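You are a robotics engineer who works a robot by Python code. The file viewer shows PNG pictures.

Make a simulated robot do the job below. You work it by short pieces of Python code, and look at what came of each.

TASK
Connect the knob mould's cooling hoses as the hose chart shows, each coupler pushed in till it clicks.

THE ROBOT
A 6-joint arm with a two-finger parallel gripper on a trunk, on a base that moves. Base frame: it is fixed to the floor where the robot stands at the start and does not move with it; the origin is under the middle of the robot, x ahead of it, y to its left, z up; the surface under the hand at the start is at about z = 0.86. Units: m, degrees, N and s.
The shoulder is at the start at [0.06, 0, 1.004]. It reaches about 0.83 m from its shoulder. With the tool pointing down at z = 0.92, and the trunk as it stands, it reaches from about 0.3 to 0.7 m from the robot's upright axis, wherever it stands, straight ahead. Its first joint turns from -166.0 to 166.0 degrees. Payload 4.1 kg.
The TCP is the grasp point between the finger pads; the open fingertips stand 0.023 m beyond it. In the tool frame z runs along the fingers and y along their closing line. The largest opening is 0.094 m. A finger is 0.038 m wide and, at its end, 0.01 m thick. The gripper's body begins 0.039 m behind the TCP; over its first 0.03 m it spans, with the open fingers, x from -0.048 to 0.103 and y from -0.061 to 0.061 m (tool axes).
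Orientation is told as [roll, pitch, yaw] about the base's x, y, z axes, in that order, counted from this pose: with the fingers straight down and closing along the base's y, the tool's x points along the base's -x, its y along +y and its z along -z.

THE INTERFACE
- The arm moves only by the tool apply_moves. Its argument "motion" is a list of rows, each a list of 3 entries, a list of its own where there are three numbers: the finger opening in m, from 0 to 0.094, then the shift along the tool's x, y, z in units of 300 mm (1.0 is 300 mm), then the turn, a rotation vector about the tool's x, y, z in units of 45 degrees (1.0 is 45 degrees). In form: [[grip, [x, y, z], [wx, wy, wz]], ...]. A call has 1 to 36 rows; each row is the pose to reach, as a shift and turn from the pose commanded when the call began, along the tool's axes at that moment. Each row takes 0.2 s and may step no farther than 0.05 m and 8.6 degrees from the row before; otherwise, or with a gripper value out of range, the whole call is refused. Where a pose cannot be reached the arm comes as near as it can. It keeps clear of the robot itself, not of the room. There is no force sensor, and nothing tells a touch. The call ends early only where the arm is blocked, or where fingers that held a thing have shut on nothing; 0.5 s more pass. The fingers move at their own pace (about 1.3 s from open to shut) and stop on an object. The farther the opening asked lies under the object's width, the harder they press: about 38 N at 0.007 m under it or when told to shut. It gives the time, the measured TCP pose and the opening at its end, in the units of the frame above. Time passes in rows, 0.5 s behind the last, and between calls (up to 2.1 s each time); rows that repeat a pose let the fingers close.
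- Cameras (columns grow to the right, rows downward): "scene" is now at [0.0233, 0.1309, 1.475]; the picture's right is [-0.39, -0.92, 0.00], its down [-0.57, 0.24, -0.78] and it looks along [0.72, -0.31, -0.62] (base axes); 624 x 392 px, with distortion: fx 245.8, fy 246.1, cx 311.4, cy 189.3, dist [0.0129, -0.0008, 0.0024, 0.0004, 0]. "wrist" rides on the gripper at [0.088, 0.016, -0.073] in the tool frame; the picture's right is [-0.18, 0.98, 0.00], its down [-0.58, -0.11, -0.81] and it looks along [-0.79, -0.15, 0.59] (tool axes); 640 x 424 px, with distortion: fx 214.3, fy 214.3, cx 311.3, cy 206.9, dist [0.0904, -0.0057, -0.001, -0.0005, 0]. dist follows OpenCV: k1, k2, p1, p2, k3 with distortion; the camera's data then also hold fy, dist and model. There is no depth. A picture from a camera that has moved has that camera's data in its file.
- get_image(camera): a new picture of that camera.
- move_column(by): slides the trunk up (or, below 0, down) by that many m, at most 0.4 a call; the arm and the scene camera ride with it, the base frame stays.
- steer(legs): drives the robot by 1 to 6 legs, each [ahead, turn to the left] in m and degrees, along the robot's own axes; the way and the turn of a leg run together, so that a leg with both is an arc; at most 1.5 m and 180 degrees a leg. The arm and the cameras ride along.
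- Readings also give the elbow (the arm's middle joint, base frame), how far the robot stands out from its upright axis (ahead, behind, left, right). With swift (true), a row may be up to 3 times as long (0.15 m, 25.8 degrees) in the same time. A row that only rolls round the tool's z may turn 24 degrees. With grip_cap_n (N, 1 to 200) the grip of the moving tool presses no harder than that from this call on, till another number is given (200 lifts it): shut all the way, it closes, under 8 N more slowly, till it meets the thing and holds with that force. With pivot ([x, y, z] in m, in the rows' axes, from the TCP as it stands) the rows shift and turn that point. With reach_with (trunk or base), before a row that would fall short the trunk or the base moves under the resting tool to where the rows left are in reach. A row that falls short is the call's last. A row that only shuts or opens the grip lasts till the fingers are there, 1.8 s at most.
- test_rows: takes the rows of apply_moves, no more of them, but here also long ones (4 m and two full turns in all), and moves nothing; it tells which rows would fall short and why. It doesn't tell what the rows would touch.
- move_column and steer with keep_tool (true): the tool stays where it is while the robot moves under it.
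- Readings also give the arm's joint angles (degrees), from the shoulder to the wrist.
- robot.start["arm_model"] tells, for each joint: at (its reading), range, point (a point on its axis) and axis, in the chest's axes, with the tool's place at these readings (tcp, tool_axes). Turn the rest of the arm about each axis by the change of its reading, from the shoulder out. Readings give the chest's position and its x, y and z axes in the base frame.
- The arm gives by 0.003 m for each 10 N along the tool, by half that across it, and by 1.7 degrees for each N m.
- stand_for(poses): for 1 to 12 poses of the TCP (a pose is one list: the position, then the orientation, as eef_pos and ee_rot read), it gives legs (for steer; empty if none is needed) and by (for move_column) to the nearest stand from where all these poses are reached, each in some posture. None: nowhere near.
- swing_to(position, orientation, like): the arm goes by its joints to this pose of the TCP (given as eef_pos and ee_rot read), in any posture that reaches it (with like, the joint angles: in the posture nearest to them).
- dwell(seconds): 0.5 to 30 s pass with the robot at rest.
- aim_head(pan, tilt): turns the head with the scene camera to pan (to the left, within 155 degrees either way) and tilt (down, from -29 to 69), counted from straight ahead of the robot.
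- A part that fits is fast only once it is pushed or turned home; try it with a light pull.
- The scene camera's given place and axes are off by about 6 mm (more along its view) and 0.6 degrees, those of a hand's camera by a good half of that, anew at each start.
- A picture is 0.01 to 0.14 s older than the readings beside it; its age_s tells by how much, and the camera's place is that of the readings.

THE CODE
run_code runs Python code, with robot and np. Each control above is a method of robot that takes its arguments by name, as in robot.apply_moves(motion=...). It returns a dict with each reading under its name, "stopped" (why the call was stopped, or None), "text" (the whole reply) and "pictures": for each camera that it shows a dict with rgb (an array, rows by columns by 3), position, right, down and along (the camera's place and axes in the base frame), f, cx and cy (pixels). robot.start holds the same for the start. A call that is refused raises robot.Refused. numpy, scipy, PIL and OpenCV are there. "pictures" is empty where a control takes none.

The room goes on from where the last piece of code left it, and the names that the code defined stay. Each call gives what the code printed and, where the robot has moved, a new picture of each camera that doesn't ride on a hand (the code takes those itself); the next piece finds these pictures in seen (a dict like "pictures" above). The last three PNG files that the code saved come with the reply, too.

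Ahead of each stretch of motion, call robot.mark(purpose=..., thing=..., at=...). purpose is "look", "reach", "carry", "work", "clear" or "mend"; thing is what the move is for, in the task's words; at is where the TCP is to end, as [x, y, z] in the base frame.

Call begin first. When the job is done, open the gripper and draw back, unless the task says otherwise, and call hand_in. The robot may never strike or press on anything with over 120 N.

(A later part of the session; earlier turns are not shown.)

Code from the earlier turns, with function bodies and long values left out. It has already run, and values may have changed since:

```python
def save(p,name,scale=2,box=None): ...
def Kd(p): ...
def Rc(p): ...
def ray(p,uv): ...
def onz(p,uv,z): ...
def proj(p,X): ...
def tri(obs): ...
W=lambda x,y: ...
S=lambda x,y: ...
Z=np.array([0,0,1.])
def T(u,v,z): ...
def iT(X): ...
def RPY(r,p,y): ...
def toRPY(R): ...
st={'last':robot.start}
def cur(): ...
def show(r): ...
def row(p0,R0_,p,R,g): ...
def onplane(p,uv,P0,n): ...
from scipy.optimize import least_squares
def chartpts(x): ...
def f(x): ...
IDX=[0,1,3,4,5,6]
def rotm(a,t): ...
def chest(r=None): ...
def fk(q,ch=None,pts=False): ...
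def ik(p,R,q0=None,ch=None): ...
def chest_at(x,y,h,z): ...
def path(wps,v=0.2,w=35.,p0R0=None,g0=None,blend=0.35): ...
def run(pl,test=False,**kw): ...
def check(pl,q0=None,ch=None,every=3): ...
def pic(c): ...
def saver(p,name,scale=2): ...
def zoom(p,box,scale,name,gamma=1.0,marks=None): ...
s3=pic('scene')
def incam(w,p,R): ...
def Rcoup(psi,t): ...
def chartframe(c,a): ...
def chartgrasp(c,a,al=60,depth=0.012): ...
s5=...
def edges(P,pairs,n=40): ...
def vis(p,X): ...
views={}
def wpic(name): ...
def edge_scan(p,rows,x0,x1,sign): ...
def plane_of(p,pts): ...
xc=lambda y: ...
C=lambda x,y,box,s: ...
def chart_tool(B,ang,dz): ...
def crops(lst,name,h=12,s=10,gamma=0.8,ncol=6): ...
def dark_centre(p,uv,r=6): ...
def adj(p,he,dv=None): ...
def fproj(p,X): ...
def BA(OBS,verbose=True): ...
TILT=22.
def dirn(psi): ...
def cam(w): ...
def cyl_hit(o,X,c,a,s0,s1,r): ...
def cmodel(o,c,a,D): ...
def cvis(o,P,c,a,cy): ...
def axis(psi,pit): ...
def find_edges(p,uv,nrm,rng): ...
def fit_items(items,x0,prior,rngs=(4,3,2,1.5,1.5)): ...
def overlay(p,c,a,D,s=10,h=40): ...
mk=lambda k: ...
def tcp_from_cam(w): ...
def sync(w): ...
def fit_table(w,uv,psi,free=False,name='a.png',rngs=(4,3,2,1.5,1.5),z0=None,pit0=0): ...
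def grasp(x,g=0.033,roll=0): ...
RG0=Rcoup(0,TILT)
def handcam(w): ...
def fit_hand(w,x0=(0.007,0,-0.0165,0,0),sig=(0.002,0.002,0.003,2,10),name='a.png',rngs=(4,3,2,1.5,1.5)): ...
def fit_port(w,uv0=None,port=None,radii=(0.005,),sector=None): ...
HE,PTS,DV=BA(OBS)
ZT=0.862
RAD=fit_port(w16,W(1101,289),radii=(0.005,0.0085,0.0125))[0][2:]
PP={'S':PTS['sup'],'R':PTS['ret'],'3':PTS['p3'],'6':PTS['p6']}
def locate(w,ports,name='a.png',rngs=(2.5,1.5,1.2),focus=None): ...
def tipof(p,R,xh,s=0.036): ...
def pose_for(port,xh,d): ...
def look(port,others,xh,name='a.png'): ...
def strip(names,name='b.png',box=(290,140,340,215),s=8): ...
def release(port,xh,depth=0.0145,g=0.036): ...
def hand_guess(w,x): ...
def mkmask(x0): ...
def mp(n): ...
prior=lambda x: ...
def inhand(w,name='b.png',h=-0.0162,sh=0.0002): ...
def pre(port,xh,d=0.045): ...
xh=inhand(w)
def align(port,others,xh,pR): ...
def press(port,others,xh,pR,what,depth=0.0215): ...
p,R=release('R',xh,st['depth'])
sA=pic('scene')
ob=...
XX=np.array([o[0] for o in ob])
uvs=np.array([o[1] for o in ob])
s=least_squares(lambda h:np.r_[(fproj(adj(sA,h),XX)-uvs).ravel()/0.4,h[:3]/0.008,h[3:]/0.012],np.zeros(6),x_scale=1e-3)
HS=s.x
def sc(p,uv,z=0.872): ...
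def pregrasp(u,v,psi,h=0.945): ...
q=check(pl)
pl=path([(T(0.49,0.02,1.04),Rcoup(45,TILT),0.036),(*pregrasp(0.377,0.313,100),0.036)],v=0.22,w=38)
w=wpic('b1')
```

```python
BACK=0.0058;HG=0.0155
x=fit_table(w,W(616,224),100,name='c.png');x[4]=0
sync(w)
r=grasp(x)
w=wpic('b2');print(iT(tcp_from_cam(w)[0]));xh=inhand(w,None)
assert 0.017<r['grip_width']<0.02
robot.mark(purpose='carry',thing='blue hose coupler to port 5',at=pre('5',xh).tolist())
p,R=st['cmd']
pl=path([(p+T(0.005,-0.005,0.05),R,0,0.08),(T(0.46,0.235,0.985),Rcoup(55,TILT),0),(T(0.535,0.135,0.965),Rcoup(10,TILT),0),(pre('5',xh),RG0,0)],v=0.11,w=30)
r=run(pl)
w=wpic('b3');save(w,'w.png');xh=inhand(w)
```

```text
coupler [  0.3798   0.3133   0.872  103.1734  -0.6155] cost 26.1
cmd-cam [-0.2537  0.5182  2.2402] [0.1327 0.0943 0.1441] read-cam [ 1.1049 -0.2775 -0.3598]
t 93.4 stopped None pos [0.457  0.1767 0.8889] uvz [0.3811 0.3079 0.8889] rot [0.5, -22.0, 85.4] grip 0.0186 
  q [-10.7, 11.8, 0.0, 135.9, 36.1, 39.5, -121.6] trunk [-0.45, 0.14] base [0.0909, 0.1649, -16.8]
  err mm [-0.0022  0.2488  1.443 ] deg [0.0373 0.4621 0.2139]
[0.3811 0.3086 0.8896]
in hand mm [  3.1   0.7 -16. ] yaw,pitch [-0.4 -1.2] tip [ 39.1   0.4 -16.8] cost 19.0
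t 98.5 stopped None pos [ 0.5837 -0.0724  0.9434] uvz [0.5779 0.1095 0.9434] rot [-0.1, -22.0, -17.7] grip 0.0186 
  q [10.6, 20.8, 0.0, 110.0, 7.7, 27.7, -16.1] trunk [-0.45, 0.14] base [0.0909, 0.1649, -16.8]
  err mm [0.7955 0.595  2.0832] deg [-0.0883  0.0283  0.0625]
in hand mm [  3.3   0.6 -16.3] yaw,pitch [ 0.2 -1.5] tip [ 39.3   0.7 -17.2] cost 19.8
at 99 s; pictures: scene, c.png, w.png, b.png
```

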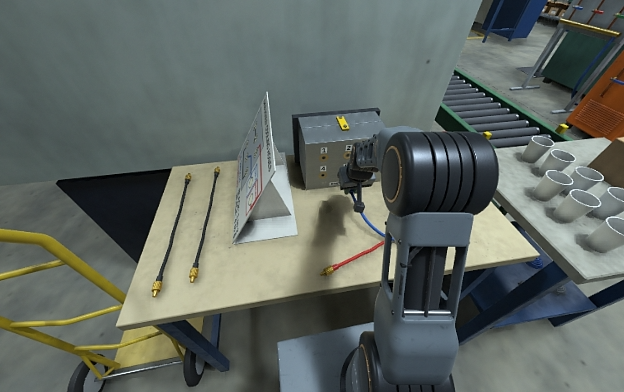

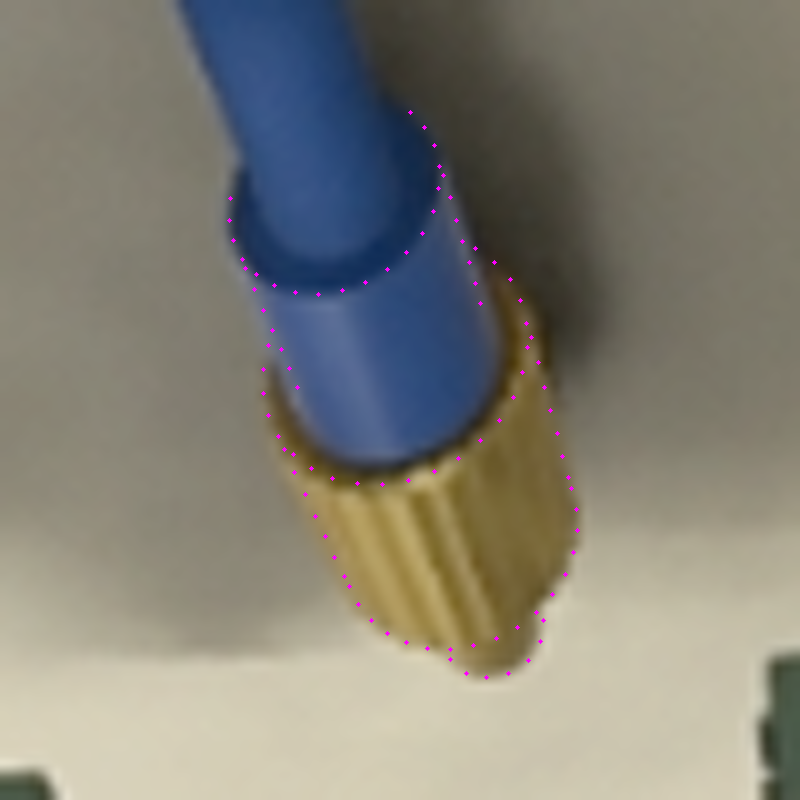

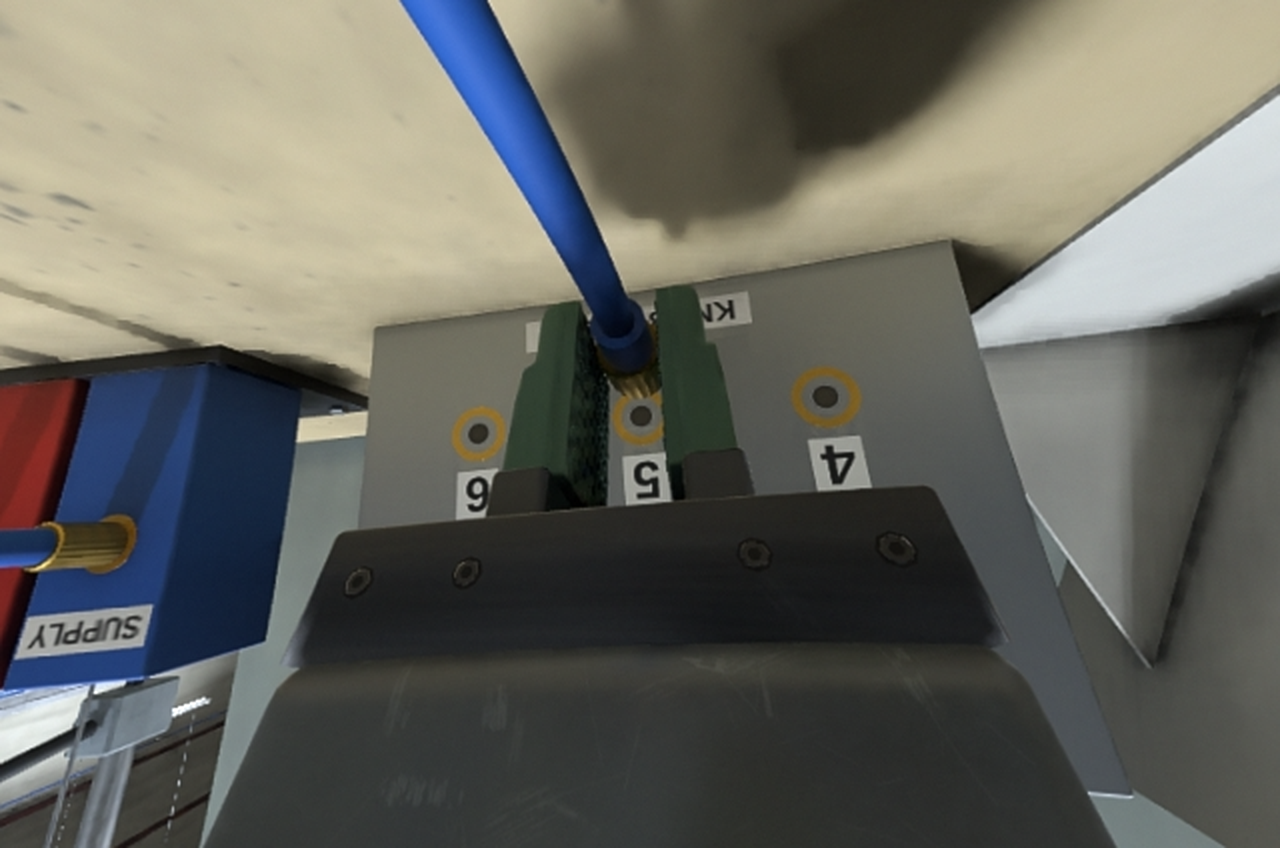

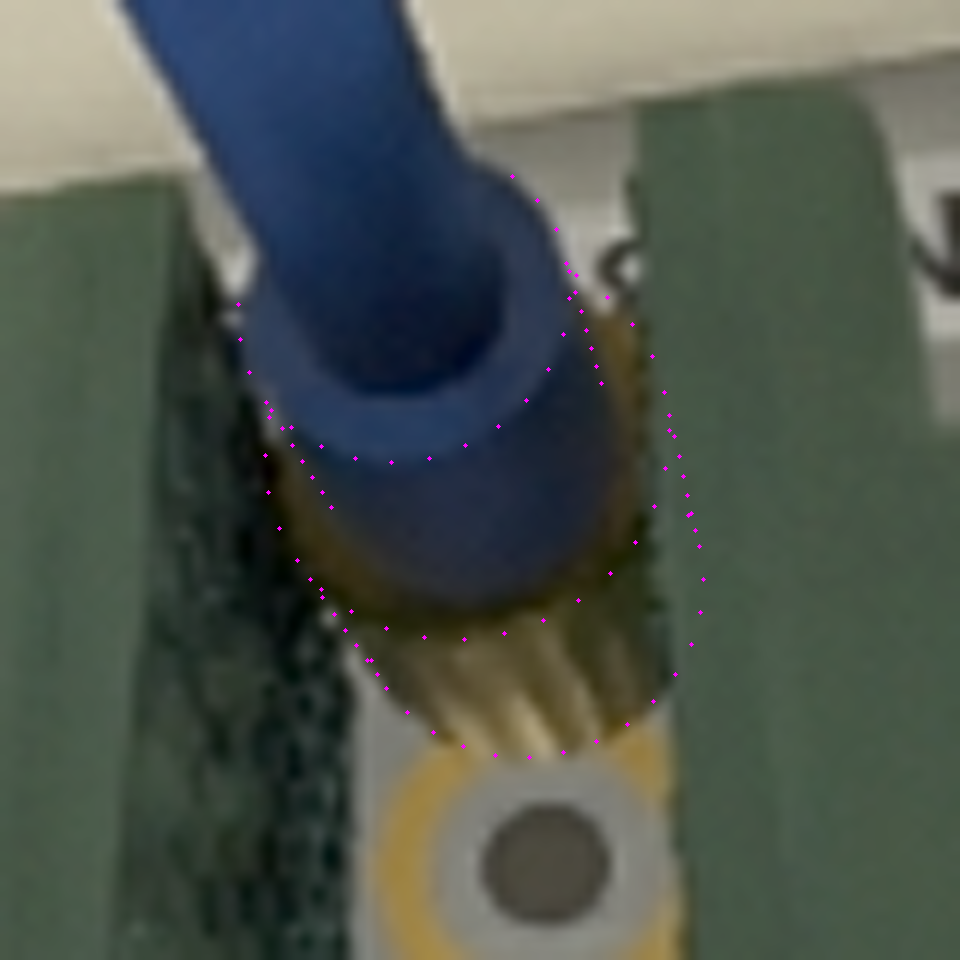

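```python
F={k:fit_port(w,W(*a),radii=tuple(RAD[:1]))[0] for k,a in [('4',(825,397)),('5',(641,416)),('6',(479,433))]};print(F)
off=iT(PP['6'])[1:]-F['6'][:2]
for k,k2 in (('4','1'),('5','2')):
    v,z=F[k][:2]+off;PP[k]=T(0.6612+(v-0.023)*0.004,v,z);PP[k2]=PP[k]+Z*0.075;print(k,iT(PP[k]))
xh=inhand(w,None,h=-0.0167)
p,R=locate(w,list('546'),None)
pR,e=align('5','46',xh,(p,R))
if np.hypot(e[1],e[2])<1.6: print(press('5','46',xh,pR,'blue hose coupler into port 5'))
```

```text
{'4': array([0.1841, 0.9272, 0.0049]), '5': array([0.1043, 0.9271, 0.0049]), '6': array([0.0245, 0.9271, 0.0049])}
4 [0.6618 0.1827 0.9275]
5 [0.6615 0.1029 0.9273]
in hand mm [  4.4   0.5 -16.7] yaw,pitch [ 0.2 -1.3] tip [ 40.4   0.6 -17.5] cost 15.8
locate: shift mm [ 0.25 -1.29  0.25] tcp [0.5779 0.1088 0.9432] read [0.5779 0.1095 0.9434] cost 6.3 n 283
t 100.0 stopped None pos [ 0.6173 -0.0904  0.9418] uvz [0.6154 0.1026 0.9418] rot [0.2, -23.3, -18.1] grip 0.0186 
  q [10.7, 26.1, 0.0, 101.9, 8.3, 29.2, -16.2] trunk [-0.45, 0.14] base [0.0909, 0.1649, -16.8]
  err mm [-0.3758  0.0524 -2.1144] deg [ 0.1722 -0.0645  0.1249]
locate: shift mm [-0.51 -1.15  0.47] tcp [0.6151 0.1023 0.9432] read [0.6154 0.1026 0.9418] cost 4.4 n 235
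tip-port mm [-5.68 -0.13 -0.66] axis [ 1.     -0.0007  0.0008] lag mm [0.69 0.27 0.7 ]
t 101.4 stopped None pos [ 0.6287 -0.0932  0.9434] uvz [0.6271 0.1035 0.9434] rot [-0.2, -23.1, -18.2] grip 0.0186 
  q [10.2, 28.0, 0.0, 98.7, 6.5, 30.5, -13.9] trunk [-0.45, 0.14] base [0.0908, 0.1649, -16.8]
  err mm [-1.6656  0.8713 -0.5144] deg [-0.1147  0.24   -0.133 ]
locate: shift mm [-0.33 -0.85 -0.36] tcp [0.6269 0.1026 0.9436] read [0.6271 0.1035 0.9434] cost 3.4 n 225
tip-port mm [ 6.09 -0.19 -0.52] axis [ 1.     -0.0062 -0.004 ] lag mm [ 1.84 -0.    0.36]
t 102.8 stopped None pos [ 0.6364 -0.0952  0.9451] uvz [0.635  0.1039 0.9451] rot [-0.2, -22.1, -18.1] grip 0.0186 
  q [10.1, 29.9, 0.0, 95.6, 6.0, 32.8, -13.4] trunk [-0.45, 0.14] base [0.0908, 0.1649, -16.8]
  err mm [-7.2228  1.3209  1.1856] deg [ 0.1955  1.1905 -0.0314]
locate: shift mm [-0.34 -1.42  0.79] tcp [0.6343 0.1025 0.9439] read [0.635  0.1039 0.9451] cost 4.6 n 223
tip-port mm [13.2  -0.07 -0.87] axis [ 0.9998 -0.002  -0.02  ] lag mm [7.96 0.07 0.06]
t 104.0 stopped None pos [ 0.6361 -0.095   0.9446] uvz [0.6347 0.104  0.9446] rot [-0.2, -23.4, -18.1] grip 0.0186 
  q [10.1, 28.9, 0.0, 97.5, 6.5, 30.6, -13.9] trunk [-0.45, 0.14] base [0.0912, 0.1648, -16.8]
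  err mm [3.7269 1.4197 0.6856] deg [-0.208  -0.0453 -0.0335]
locate: shift mm [-0.68 -0.27  0.57] tcp [0.634  0.1027 0.9433] read [0.6347 0.104  0.9446] cost 3.5 n 223
tip-port mm [13.29 -0.06 -0.41] axis [ 1.     -0.005   0.0038] lag mm [-3.03 -0.07  0.57]
True
at 104 s; pictures: scene, al.png, a.png, b.png
```

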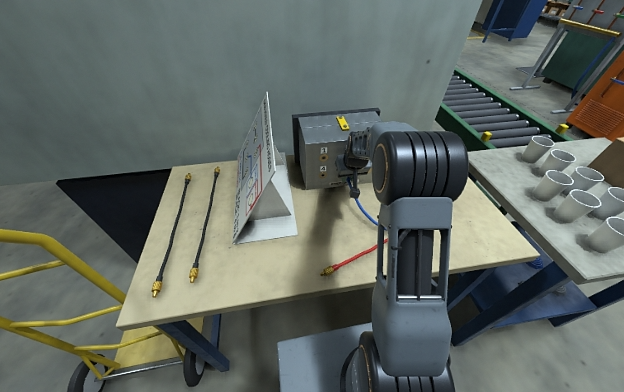

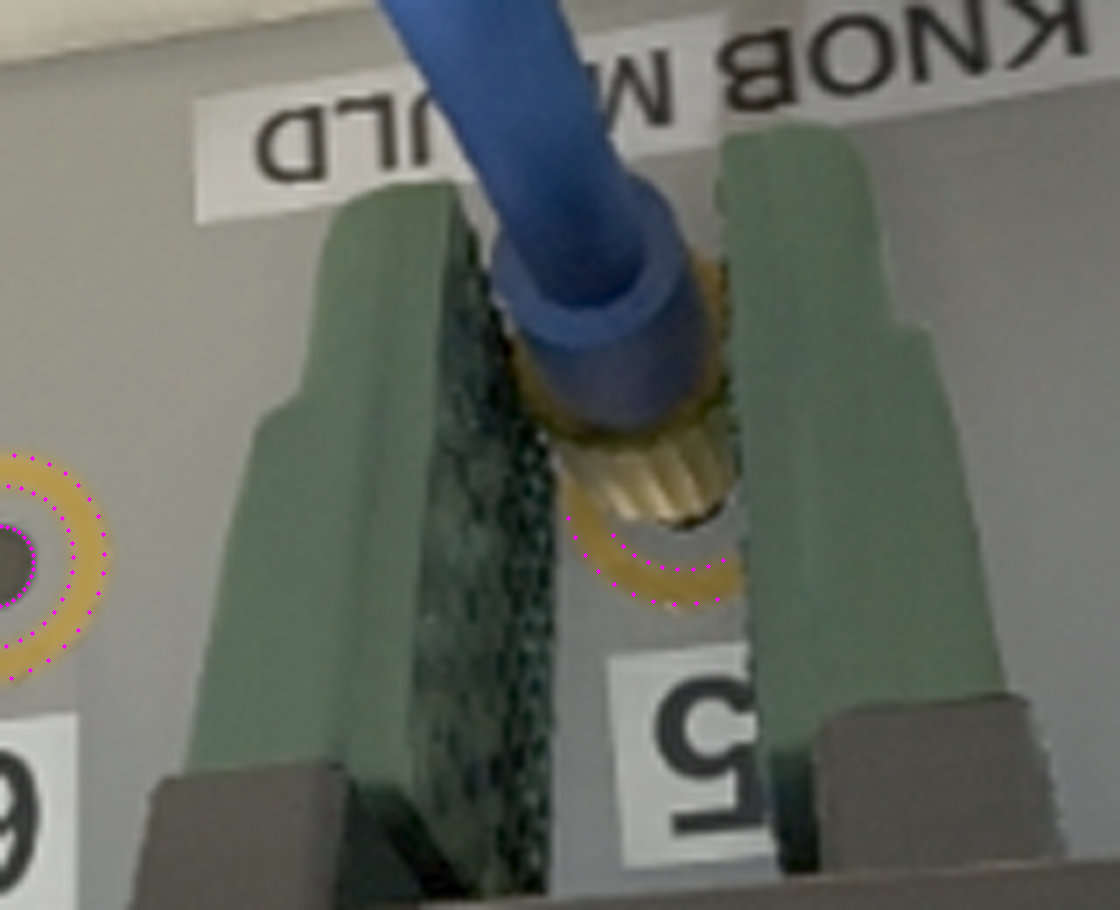

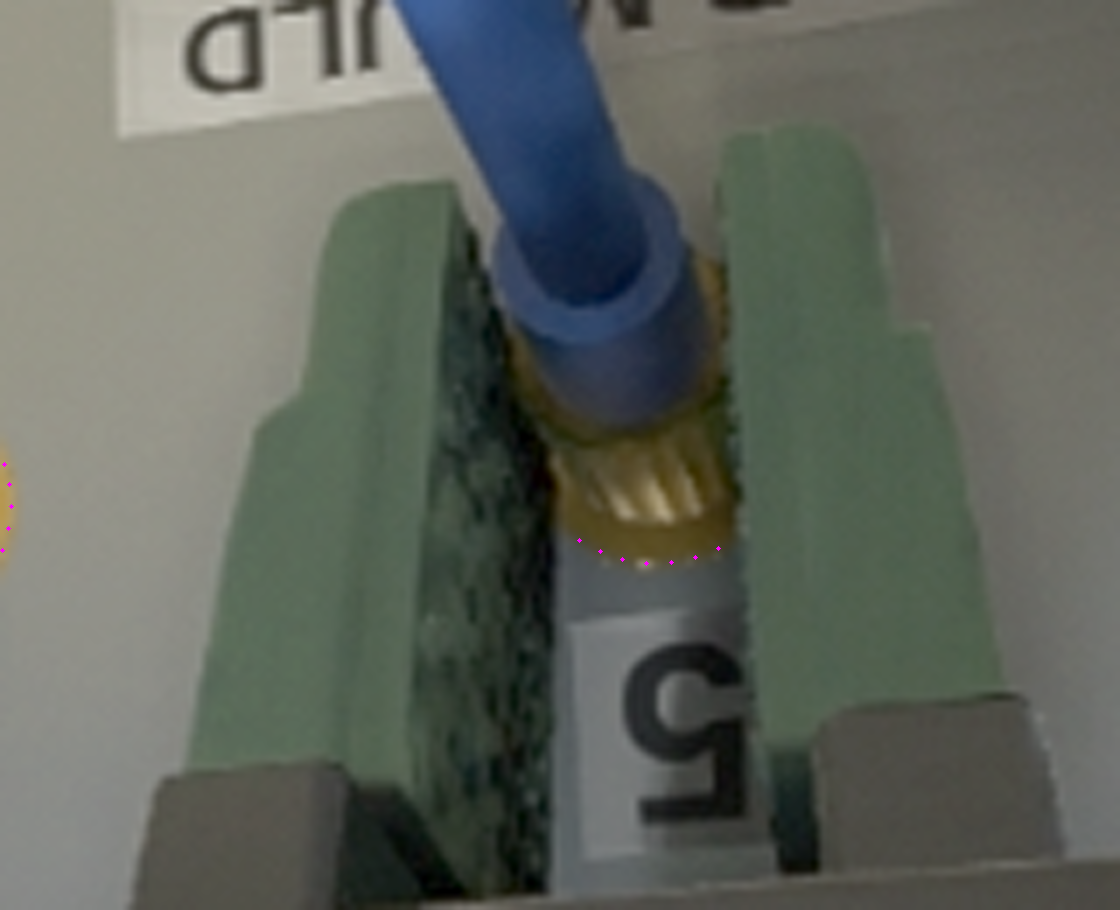

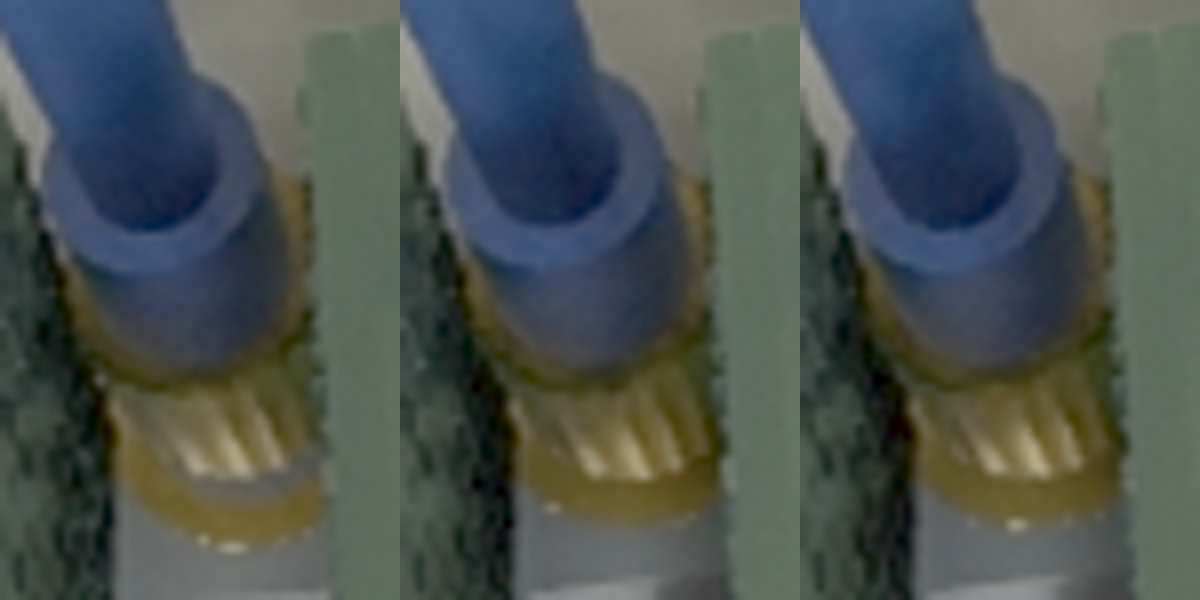

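```python
p,R=release('5',xh,st['depth'])
from scipy.spatial import cKDTree
def chart_cloud(B,ang):
    n=dirn(ang);t=dirn(ang+90);c=T(B[0],B[1],ZT)-n*0.19;upv=Z*np.cos(np.pi/6)+n*0.5
    P=[c+t*a+upv*b for a in np.linspace(-0.214,0.214,44) for b in np.linspace(0,0.304,31)]+[c+t*a+n*b for a in np.linspace(-0.214,0.214,44) for b in np.linspace(0,0.19,20)]
    P+=[c+t*sg*0.13+n*0.18*a+upv*0.24*b for sg in (1,-1) for a in np.linspace(0,1,19) for b in np.linspace(0,1,25) if a+b<=1]
    return np.array(P)
mould=np.array([T(u,v,z) for u in np.arange(0.662,0.83,0.01) for v in np.arange(-0.037,0.245,0.01) for z in np.arange(0.862,1.065,0.01) if u<0.67 or z>1.05 or v<-0.03 or v>0.235])
TREE={'chart':cKDTree(chart_cloud((0.685,0.301),-90)),'mould':cKDTree(mould)}
HS_=[((x,y,z),0.012) for x in (-0.009,0.009) for y in (-0.022,0.022) for z in (0.01,-0.01,-0.03)]+[((x,y,-0.055),0.02) for x in (-0.028,0.01) for y in (-0.042,0,0.042)]+[((0,y,-0.088),0.033) for y in (-0.04,0,0.04)]+[((0,0,z),0.045) for z in (-0.12,-0.15,-0.177)]+[((0.097,0.018,-0.08),0.026),((0.06,0.01,-0.095),0.015)]
def clearance(pl,ch=None,q0=None,trees=None):
    q=q0;out={};qs=[];emax=0
    for i,a in enumerate(pl):
        q,e=ik(a[0],a[1],q,ch);qs.append(q[IDX]);emax=max(emax,e);_,_,J=fk(q,ch,True)
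        Sx=[(a[0]+a[1]@np.array(c),r) for c,r in HS_]+[(J[1]+(J[2]-J[1])*s,0.075) for s in np.linspace(0,1,7)]+[(J[3]+(J[4]-J[3])*s,0.055) for s in np.linspace(-0.3,1,9)]
        Pp=np.array([s[0] for s in Sx]);rr=np.array([s[1] for s in Sx])
        for k,t in (trees or TREE).items():
            d=t.query(Pp)[0]-rr
            if k not in out or d.min()<out[k][0]: out[k]=(round(float(d.min()),3),i,int(d.argmin()))
    qs=np.array(qs);print('rows',len(pl),'clear',out,'ik err',round(emax,1),'\n  qmin',qs.min(0).round(),'qmax',qs.max(0).round(),'end',qs[-1].round());return q
print(sc(sA,S(578,848)),sc(sA,S(567,896)),sc(sA,S(461,893)),sc(sA,S(448,942)))
pl=path([(p+T(-0.03,0,0.05),R,0.036,0.09),(T(0.37,0.30,1.04),Rcoup(70,TILT),0.036),(T(0.33,0.50,1.02),Rcoup(130,TILT),0.036),(T(0.38,0.585,0.98),Rcoup(170,TILT),0.036),(*pregrasp(0.412,0.585,178),0.036)],v=0.22,w=38)
for cz in (1.02,1.09,1.15):
    ch=(np.r_[chest()[0][:2],cz],chest()[1]);print(cz)
    q=clearance(pl,ch)
    pl2=path([(T(0.41,0.585,0.95),Rcoup(178,TILT),0),(T(0.33,0.585,1.26),Rcoup(165,TILT),0),(T(0.30,0.57,1.27),Rcoup(90,TILT),0),(T(0.42,0.40,1.27),Rcoup(0,TILT),0),(T(0.43,0.12,1.25),Rcoup(-80,TILT),0),(T(0.46,-0.03,0.99),Rcoup(-70,TILT),0),(T(0.634,0.023,0.944),RG0,0),(T(0.634,0.183,0.944),RG0,0)],p0R0=(T(0.418,0.585,0.888),Rcoup(178,TILT)),v=0.3,w=70)
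    clearance(pl2,ch,q)
```

```text
t 104.9 stopped None pos [ 0.636  -0.0949  0.9446] uvz [0.6346 0.1041 0.9446] rot [-0.2, -22.9, -18.1] grip 0.0364 
  q [10.1, 29.1, 0.0, 96.9, 6.3, 31.4, -13.7] trunk [-0.45, 0.14] base [0.0908, 0.1649, -16.8]
  err mm [0.5097 1.4843 0.6856] deg [-0.0528  0.43   -0.0327]
[0.4145 0.5786 0.872 ] [0.3746 0.5808 0.872 ] [0.3925 0.6653 0.872 ] [0.3549 0.665  0.872 ]
1.02
rows 30 clear {'chart': (0.037, 23, 24), 'mould': (0.006, 0, 3)} ik err 0.0 
  qmin [ -47.  -15.   68.    6.   31. -138.] qmax [ 11.  46. 133.  26.  82. -14.] end [ -44.   46.   68.   16.   82. -138.]
rows 39 clear {'chart': (0.072, 0, 17), 'mould': (0.003, 38, 13)} ik err 0.0 
  qmin [ -54.  -11.   50.  -24.   32. -139.] qmax [ 22.  46. 116.  23. 110.  80.] end [ 1. 28. 98. -0. 32.  0.]
1.09
rows 30 clear {'chart': (0.037, 23, 24), 'mould': (0.006, 0, 3)} ik err 0.0 
  qmin [ -47.   -7.   71.    9.   22. -140.] qmax [ 11.  51. 140.  31.  74. -17.] end [ -44.   51.   71.   16.   74. -140.]
rows 39 clear {'chart': (0.072, 0, 17), 'mould': (0.003, 38, 13)} ik err 0.0 
  qmin [ -54.  -13.   68.  -30.   22. -141.] qmax [ 22.  53. 122.  22.  97.  84.] end [  1.  36. 100.  -0.  23.   0.]
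1.15
rows 30 clear {'chart': (0.037, 23, 24), 'mould': (0.006, 0, 3)} ik err 0.0 
  qmin [ -47.    3.   70.   13.   15. -142.] qmax [ 11.  57. 143.  44.  68. -21.] end [ -44.   57.   70.   17.   68. -142.]
rows 39 clear {'chart': (0.072, 0, 17), 'mould': (0.003, 38, 13)} ik err 0.0 
  qmin [ -54.  -12.   73.  -41.   14. -143.] qmax [ 22.  60. 125.  22.  87.  88.] end [ 1. 43. 99. -0. 16.  0.]
at 105 s; pictures: scene
```

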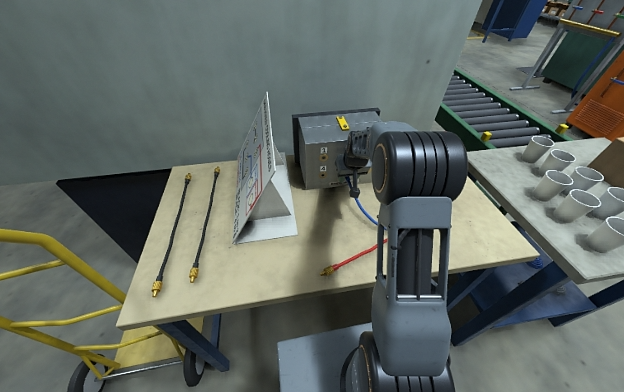

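```python
print('cart',[ (iT(tri([(adj(s5,HS),S(*a)),(adj(s3,HS),S(*b))])[0])) for a,b in [((215,850),(795,95)),((65,868),(737,25)),((250,905),(803,168))]])
pl=path([(p+T(-0.03,0,0.05),R,0.036,0.09),(T(0.37,0.30,1.04),Rcoup(70,TILT),0.036),(T(0.33,0.50,1.02),Rcoup(130,TILT),0.036),(T(0.38,0.585,0.98),Rcoup(170,TILT),0.036),(*pregrasp(0.412,0.58,177),0.036)],v=0.22,w=38)
run(pl,test=True)
robot.mark(purpose='reach',thing='black hose coupler',at=T(0.418,0.58,0.888).tolist())
r=run(pl)
w=wpic('k1');save(w,'w.png');sB=pic('scene');zoom(sB,(130,90,560,340),4,'s.png')
```

```text
cart [array([0.4287, 0.825 , 1.0622]), array([0.3803, 0.8342, 1.1489]), array([0.4478, 0.871 , 0.9402])]
every row is in reach
t 111.5 stopped None pos [0.5885 0.4202 0.9441] uvz [0.4319 0.58   0.9441] rot [0.2, -22.2, 159.2] grip 0.0364 
  q [-43.4, 44.7, 0.0, 70.1, 16.2, 81.2, -137.7] trunk [-0.45, 0.14] base [0.0909, 0.1649, -16.8]
  err mm [-2.0949  1.1378 -0.9   ] deg [-0.1022  0.2528  0.0752]
at 111 s; pictures: scene, w.png, s.png
```

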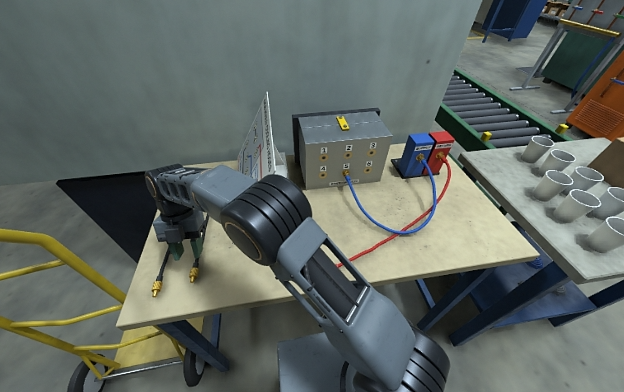

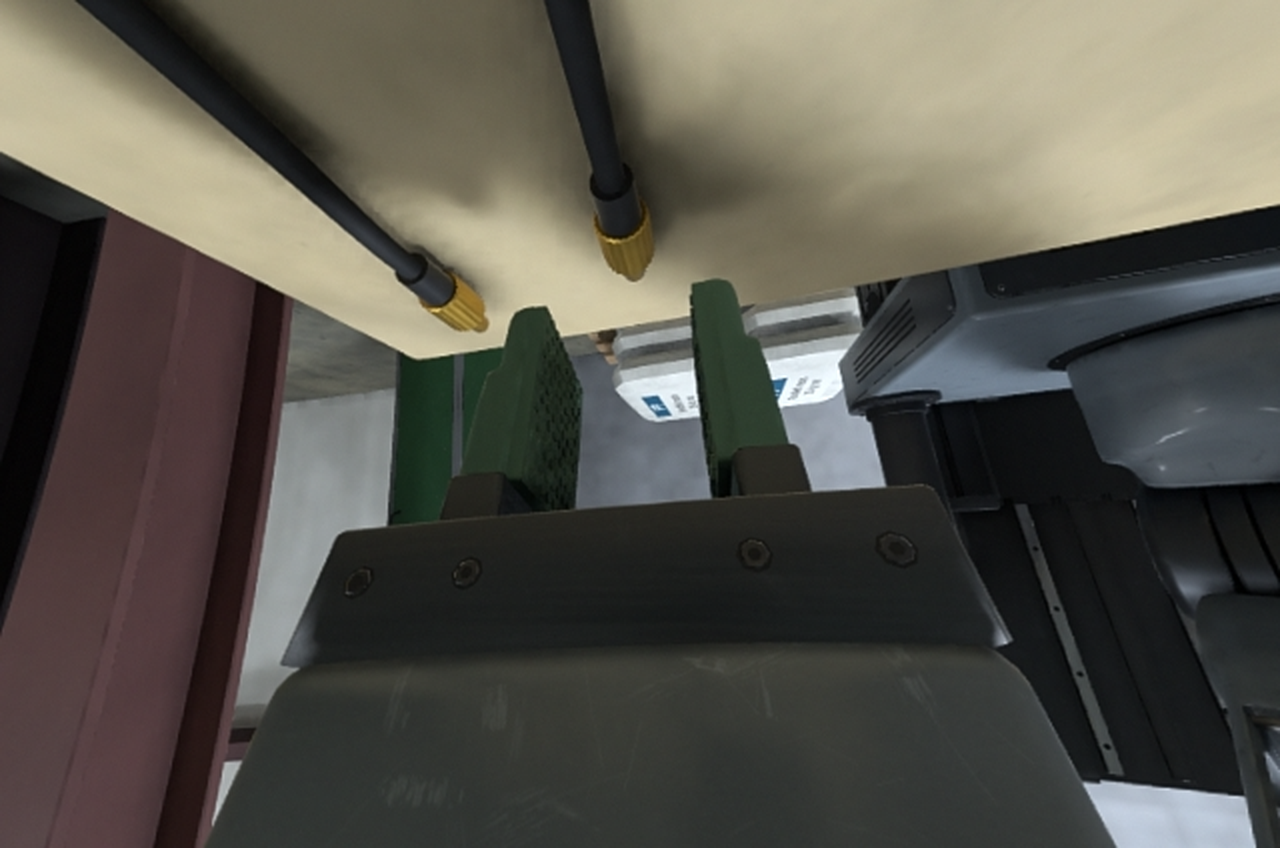

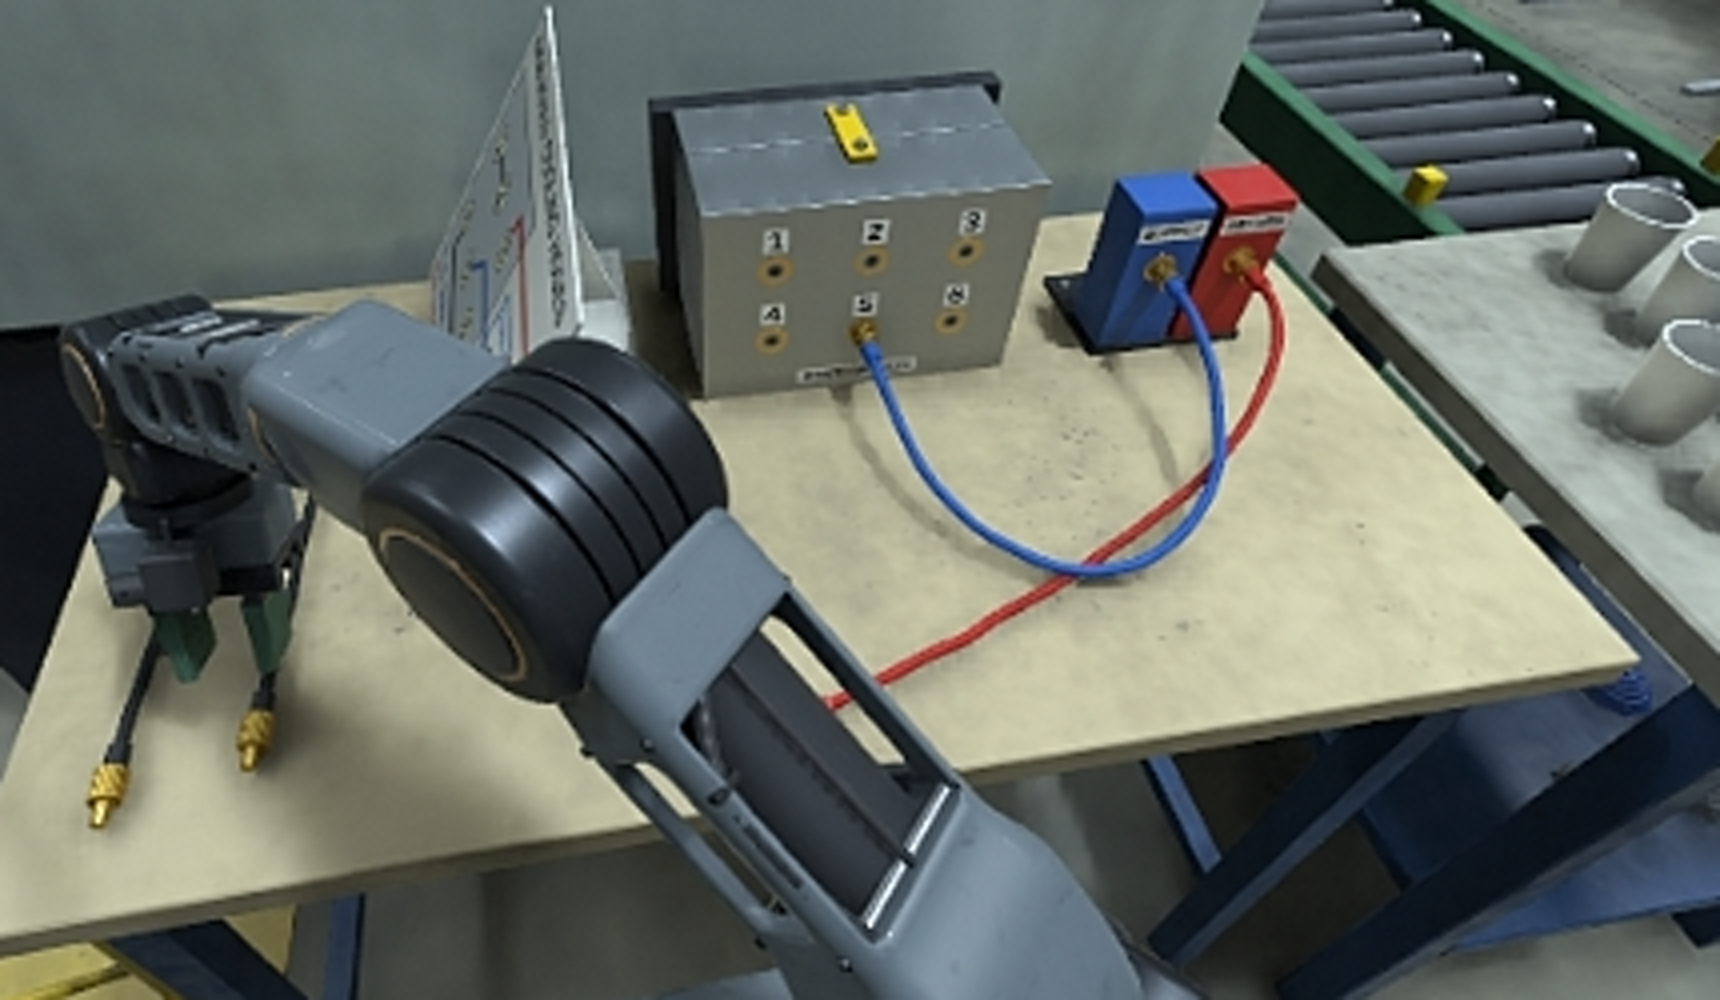

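```python
x=fit_table(w,W(620,216),177,name='c.png');x[4]=0
xk2=fit_table(w,W(440,291),178,name='d.png')
sync(w)
r=grasp(x)
w=wpic('k2');print(iT(tcp_from_cam(w)[0]));xh=inhand(w,None)
assert 0.017<r['grip_width']<0.02
robot.mark(purpose='carry',thing='black hose coupler to port 6',at=pre('6',xh).tolist())
p,R=st['cmd']
pl=path([(p+T(-0.005,0,0.06),R,0,0.1),(T(0.31,0.585,1.255),Rcoup(172,TILT),0)],v=0.13,w=30);clearance(pl)
r=run(pl)
w=wpic('k3');save(w,'w.png');xh=inhand(w,None);sB=pic('scene');save(sB,'s.png',3)
```

```text
coupler [  0.4147   0.5807   0.8716 176.9471  -1.0184] cost 32.3
coupler [  0.3942   0.6657   0.8718 178.3527  -1.0456] cost 30.5
cmd-cam [-0.2688 -0.4819  2.1235] [ 0.0899 -0.3035 -0.009 ] read-cam [-2.3636  0.656   1.2235]
t 113.8 stopped None pos [0.5783 0.4252 0.8898] uvz [0.4206 0.5816 0.8898] rot [-0.1, -21.6, 159.3] grip 0.0184 
  q [-44.5, 47.6, 0.0, 75.0, 16.8, 73.0, -139.0] trunk [-0.45, 0.14] base [0.0909, 0.1649, -16.8]
  err mm [0.1795 1.208  2.657 ] deg [-0.0551 -0.4069  0.1158]
[0.4219 0.5822 0.8878]
in hand mm [  9.6   0.4 -16.1] yaw,pitch [-0.2  0.1] tip [ 45.6   0.3 -16.1] cost 14.5
rows 18 clear {'chart': (0.062, 0, 17), 'mould': (0.31, 0, 38)} ik err 2.5 
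  qmin [ -54.   25.   47.   17.   73. -139.] qmax [ -44.   47.   75.   22.  115. -110.] end [ -54.   26.   47.   22.  115. -110.]
t 117.9 stopped None pos [0.475  0.4621 1.2519] uvz [0.311  0.5852 1.2519] rot [-0.2, -21.8, 154.2] grip 0.0184 
  q [-53.6, 26.5, 0.0, 46.9, 21.5, 115.4, -110.0] trunk [-0.45, 0.14] base [0.0909, 0.1649, -16.8]
  err mm [ 0.9997  0.1843 -3.1   ] deg [ 0.08   -0.2608 -0.0746]
in hand mm [  9.7   0.5 -16.2] yaw,pitch [-0.1  0. ] tip [ 45.7   0.4 -16.2] cost 16.6
at 118 s; pictures: scene, d.png, w.png, s.png
```

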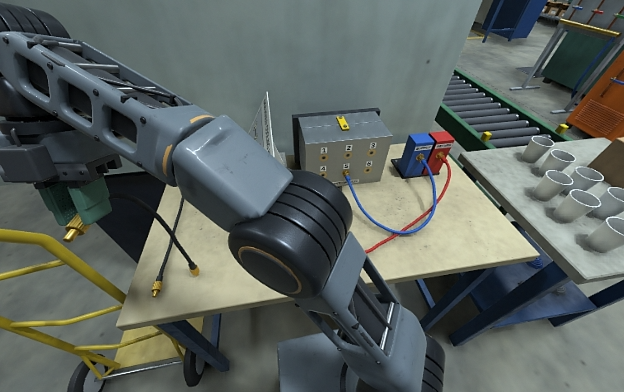

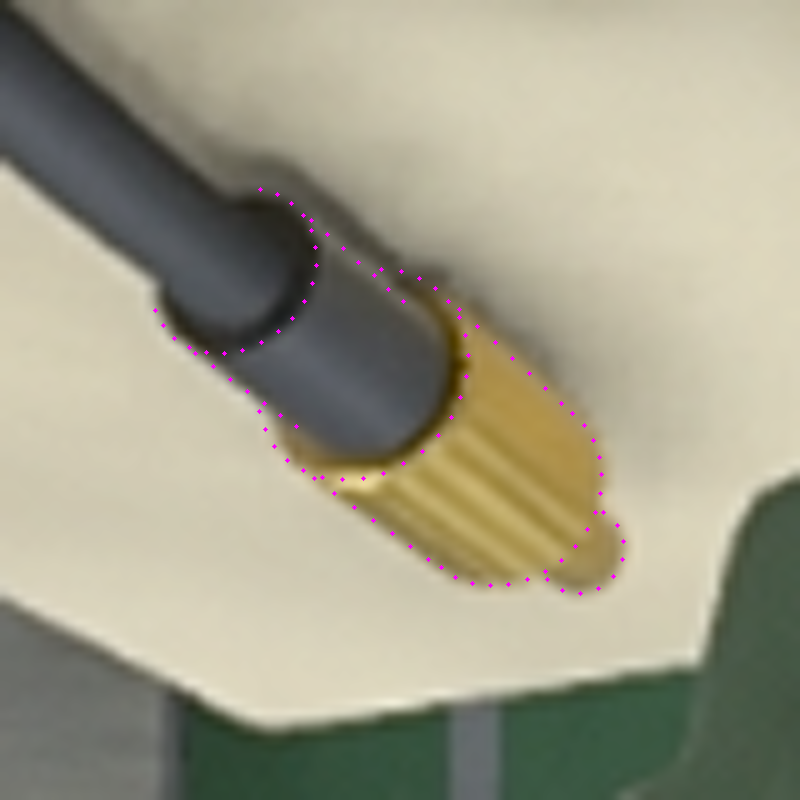

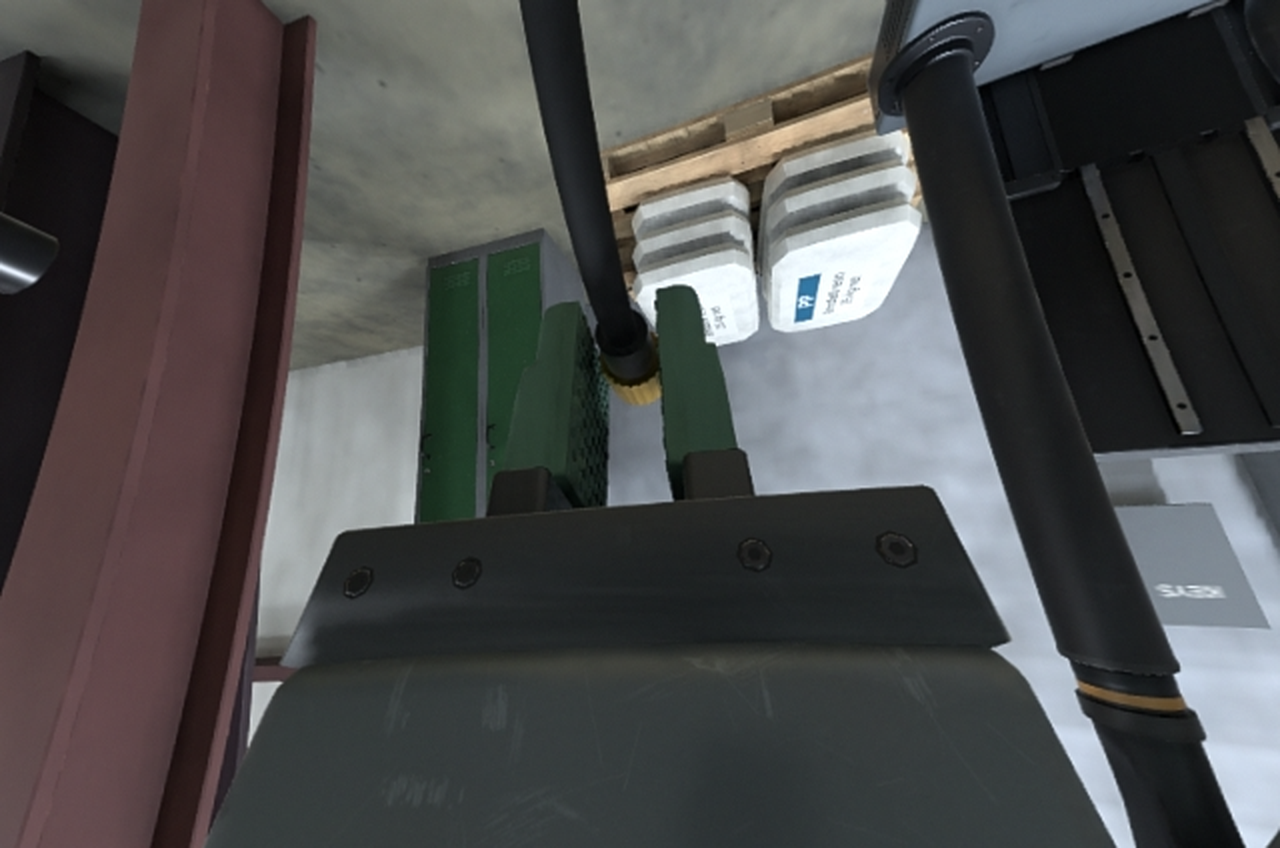

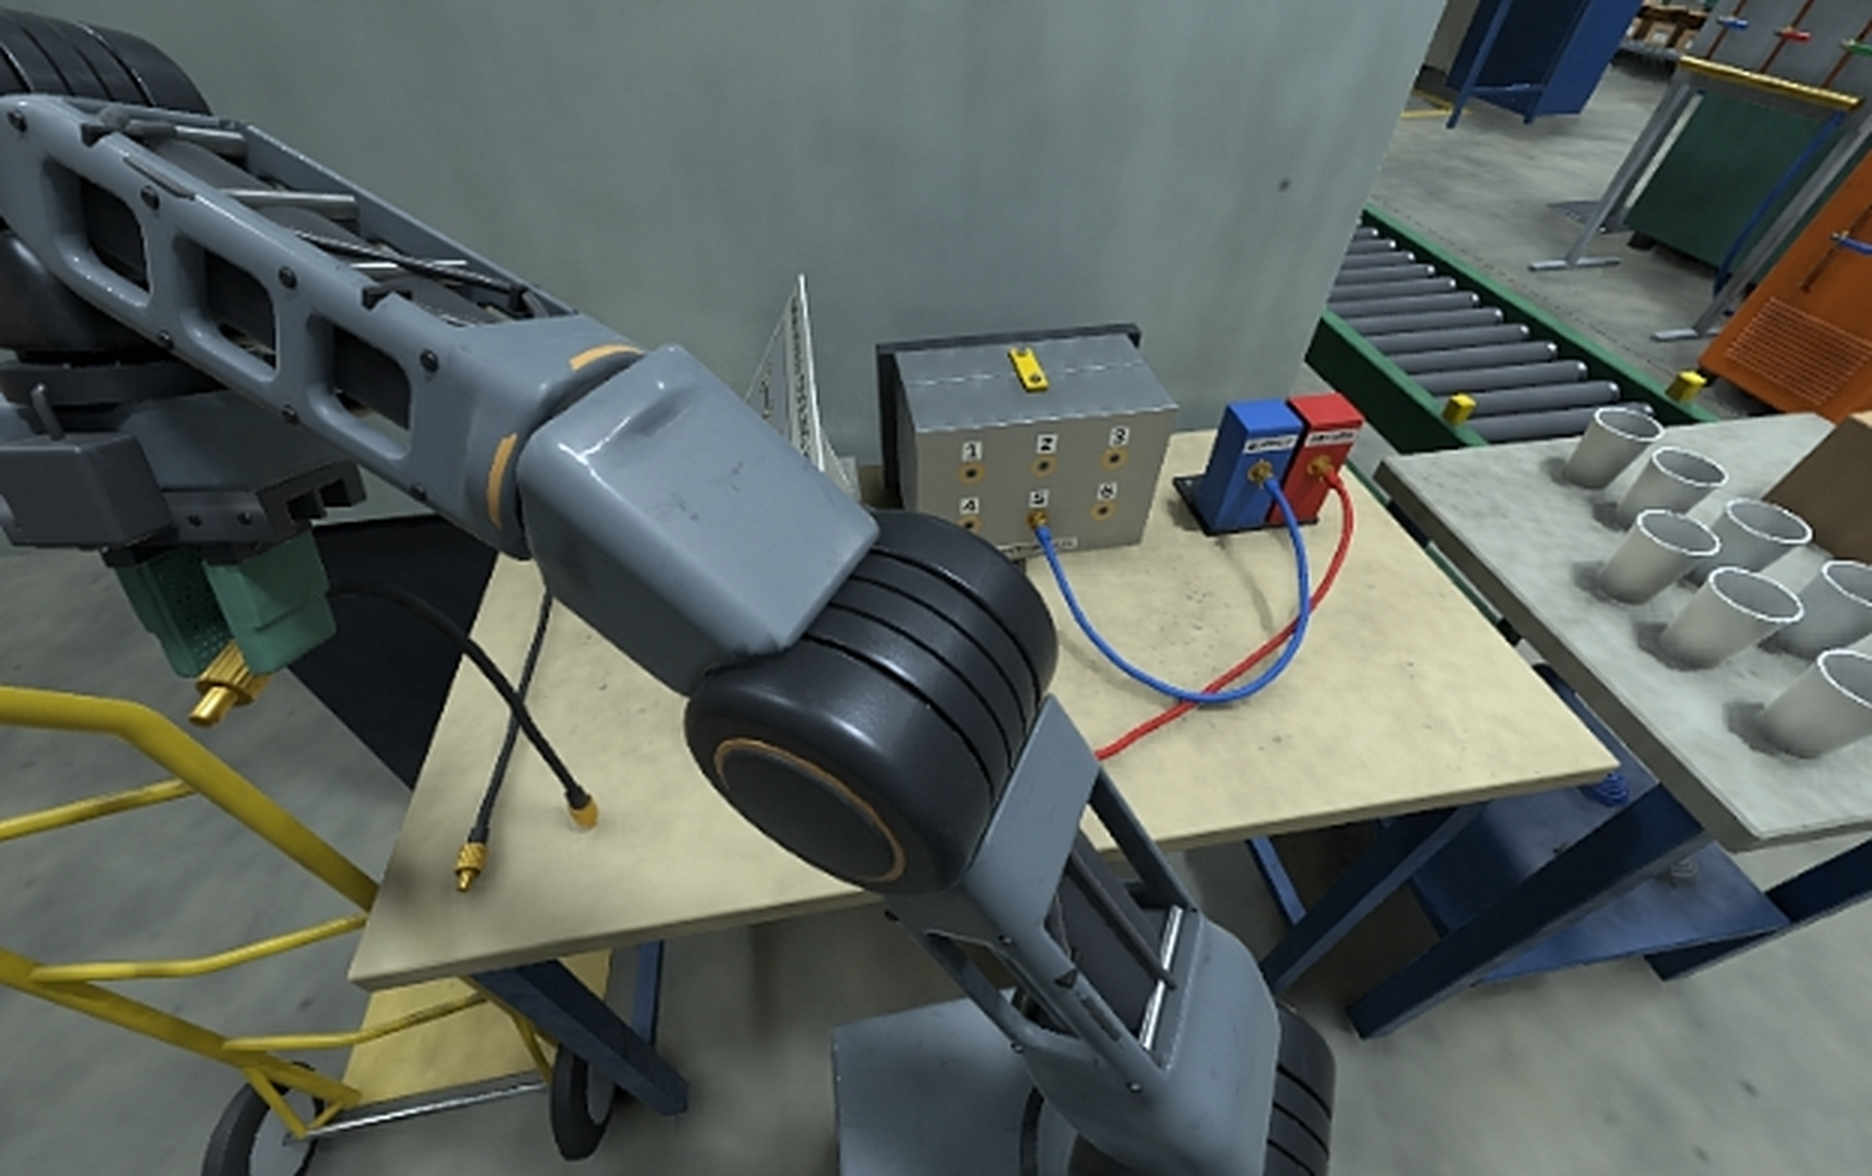

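```python
p,R=cur();cS=adj(sB,HS)
for a in [(400,598),(470,650),(520,712),(575,793),(586,826)]:
    X=onplane(cS,S(*a),p,dirn(172+90));print(iT(X),(X-p)@dirn(172))
print(sc(sB,S(586,826),0.862),sc(sB,S(586,826),0.9))
zoom(sB,(170,245,220,295),14,'a.png')
```

```text
[0.3761 0.576  1.1826] -0.06571245214386608
[0.3952 0.5733 1.1119] -0.08504721409366488
[0.4003 0.5726 1.0339] -0.09012846355849605
[0.4    0.5727 0.9149] -0.08987306751938519
[0.3897 0.5741 0.8766] -0.07943209880064585
[0.3977 0.5798 0.862 ] [0.3767 0.565  0.9   ]
at 118 s; pictures: a.png
```

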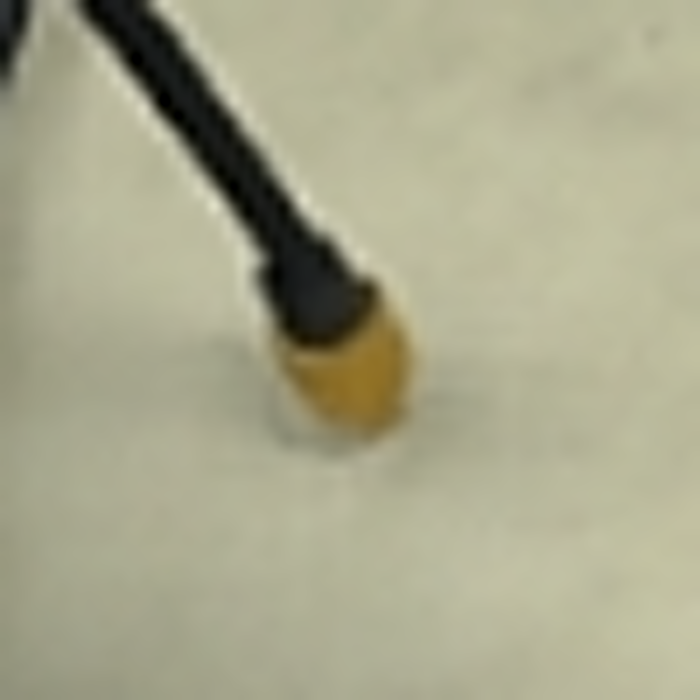

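```python
pl=path([(T(0.35,0.585,1.28),Rcoup(135,TILT+2),0),(T(0.385,0.55,1.295),Rcoup(80,TILT),0),(T(0.43,0.43,1.295),Rcoup(0,TILT),0),(T(0.425,0.28,1.275),Rcoup(-75,TILT),0)],v=0.13,w=37);q=clearance(pl);run(pl,test=True)
pl2=path([(T(0.425,0.12,1.20),Rcoup(-85,TILT),0),(T(0.45,-0.045,1.02),Rcoup(-75,TILT),0)],p0R0=pl[-1][:2],v=0.13,w=30);clearance(pl2,q0=q)
r=run(pl)
sB=pic('scene');zoom(sB,(130,60,560,340),3,'s0.png')
if not r['stopped']: r=run(pl2)
w=wpic('k4');xh=inhand(w,None);sB=pic('scene');zoom(sB,(200,130,480,310),6,'s.png')
```

```text
rows 36 clear {'chart': (0.133, 32, 9), 'mould': (0.286, 35, 3)} ik err 2.0 
  qmin [ -53.   -1.   44.  -23.   85. -108.] qmax [-27.  27.  79.  25. 115.  97.] end [-27.  -1.  79. -22. 106.  97.]
would fall short: row 26 (row 26: joint 5 at its end (1 is at the shoulder); short by 0.008 m and 211.0 degrees; another posture of the arm reaches the last pose; with reach_with the robot looks for a place from which the rows are in reach)
rows 19 clear {'chart': (0.123, 6, 24), 'mould': (0.151, 18, 14)} ik err 0.0 
  qmin [-26.  -9.  80. -23.  47.  63.] qmax [ 26.   6. 115. -22. 105.  97.] end [ 26.   6. 115. -23.  47.  63.]
t 125.8 stopped None pos [0.4918 0.1368 1.2706] uvz [0.4264 0.2806 1.2706] rot [0.0, -21.8, -92.9] grip 0.0184 
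  q [-26.5, -1.0, 0.0, 79.6, -22.1, 105.1, 97.2] trunk [-0.45, 0.14] base [0.0909, 0.1649, -16.8]
  err mm [ 1.4381  0.5923 -4.4   ] deg [ 0.1998 -0.0099 -0.1   ]
t 130.5 stopped None pos [ 0.4155 -0.1814  1.0114] uvz [ 0.4511 -0.0457  1.0114] rot [0.5, -21.7, -93.3] grip 0.0184 
  q [26.8, 6.8, 0.0, 115.4, -22.8, 45.3, 63.6] trunk [-0.45, 0.14] base [0.0909, 0.1649, -16.8]
  err mm [ 1.0629 -0.6999 -8.6   ] deg [ 0.2749 -0.4794 -0.3139]
in hand mm [  9.4   0.2 -16.2] yaw,pitch [0.1 0.2] tip [ 45.4   0.2 -16.1] cost 18.7
at 131 s; pictures: scene, s0.png, s.png
```

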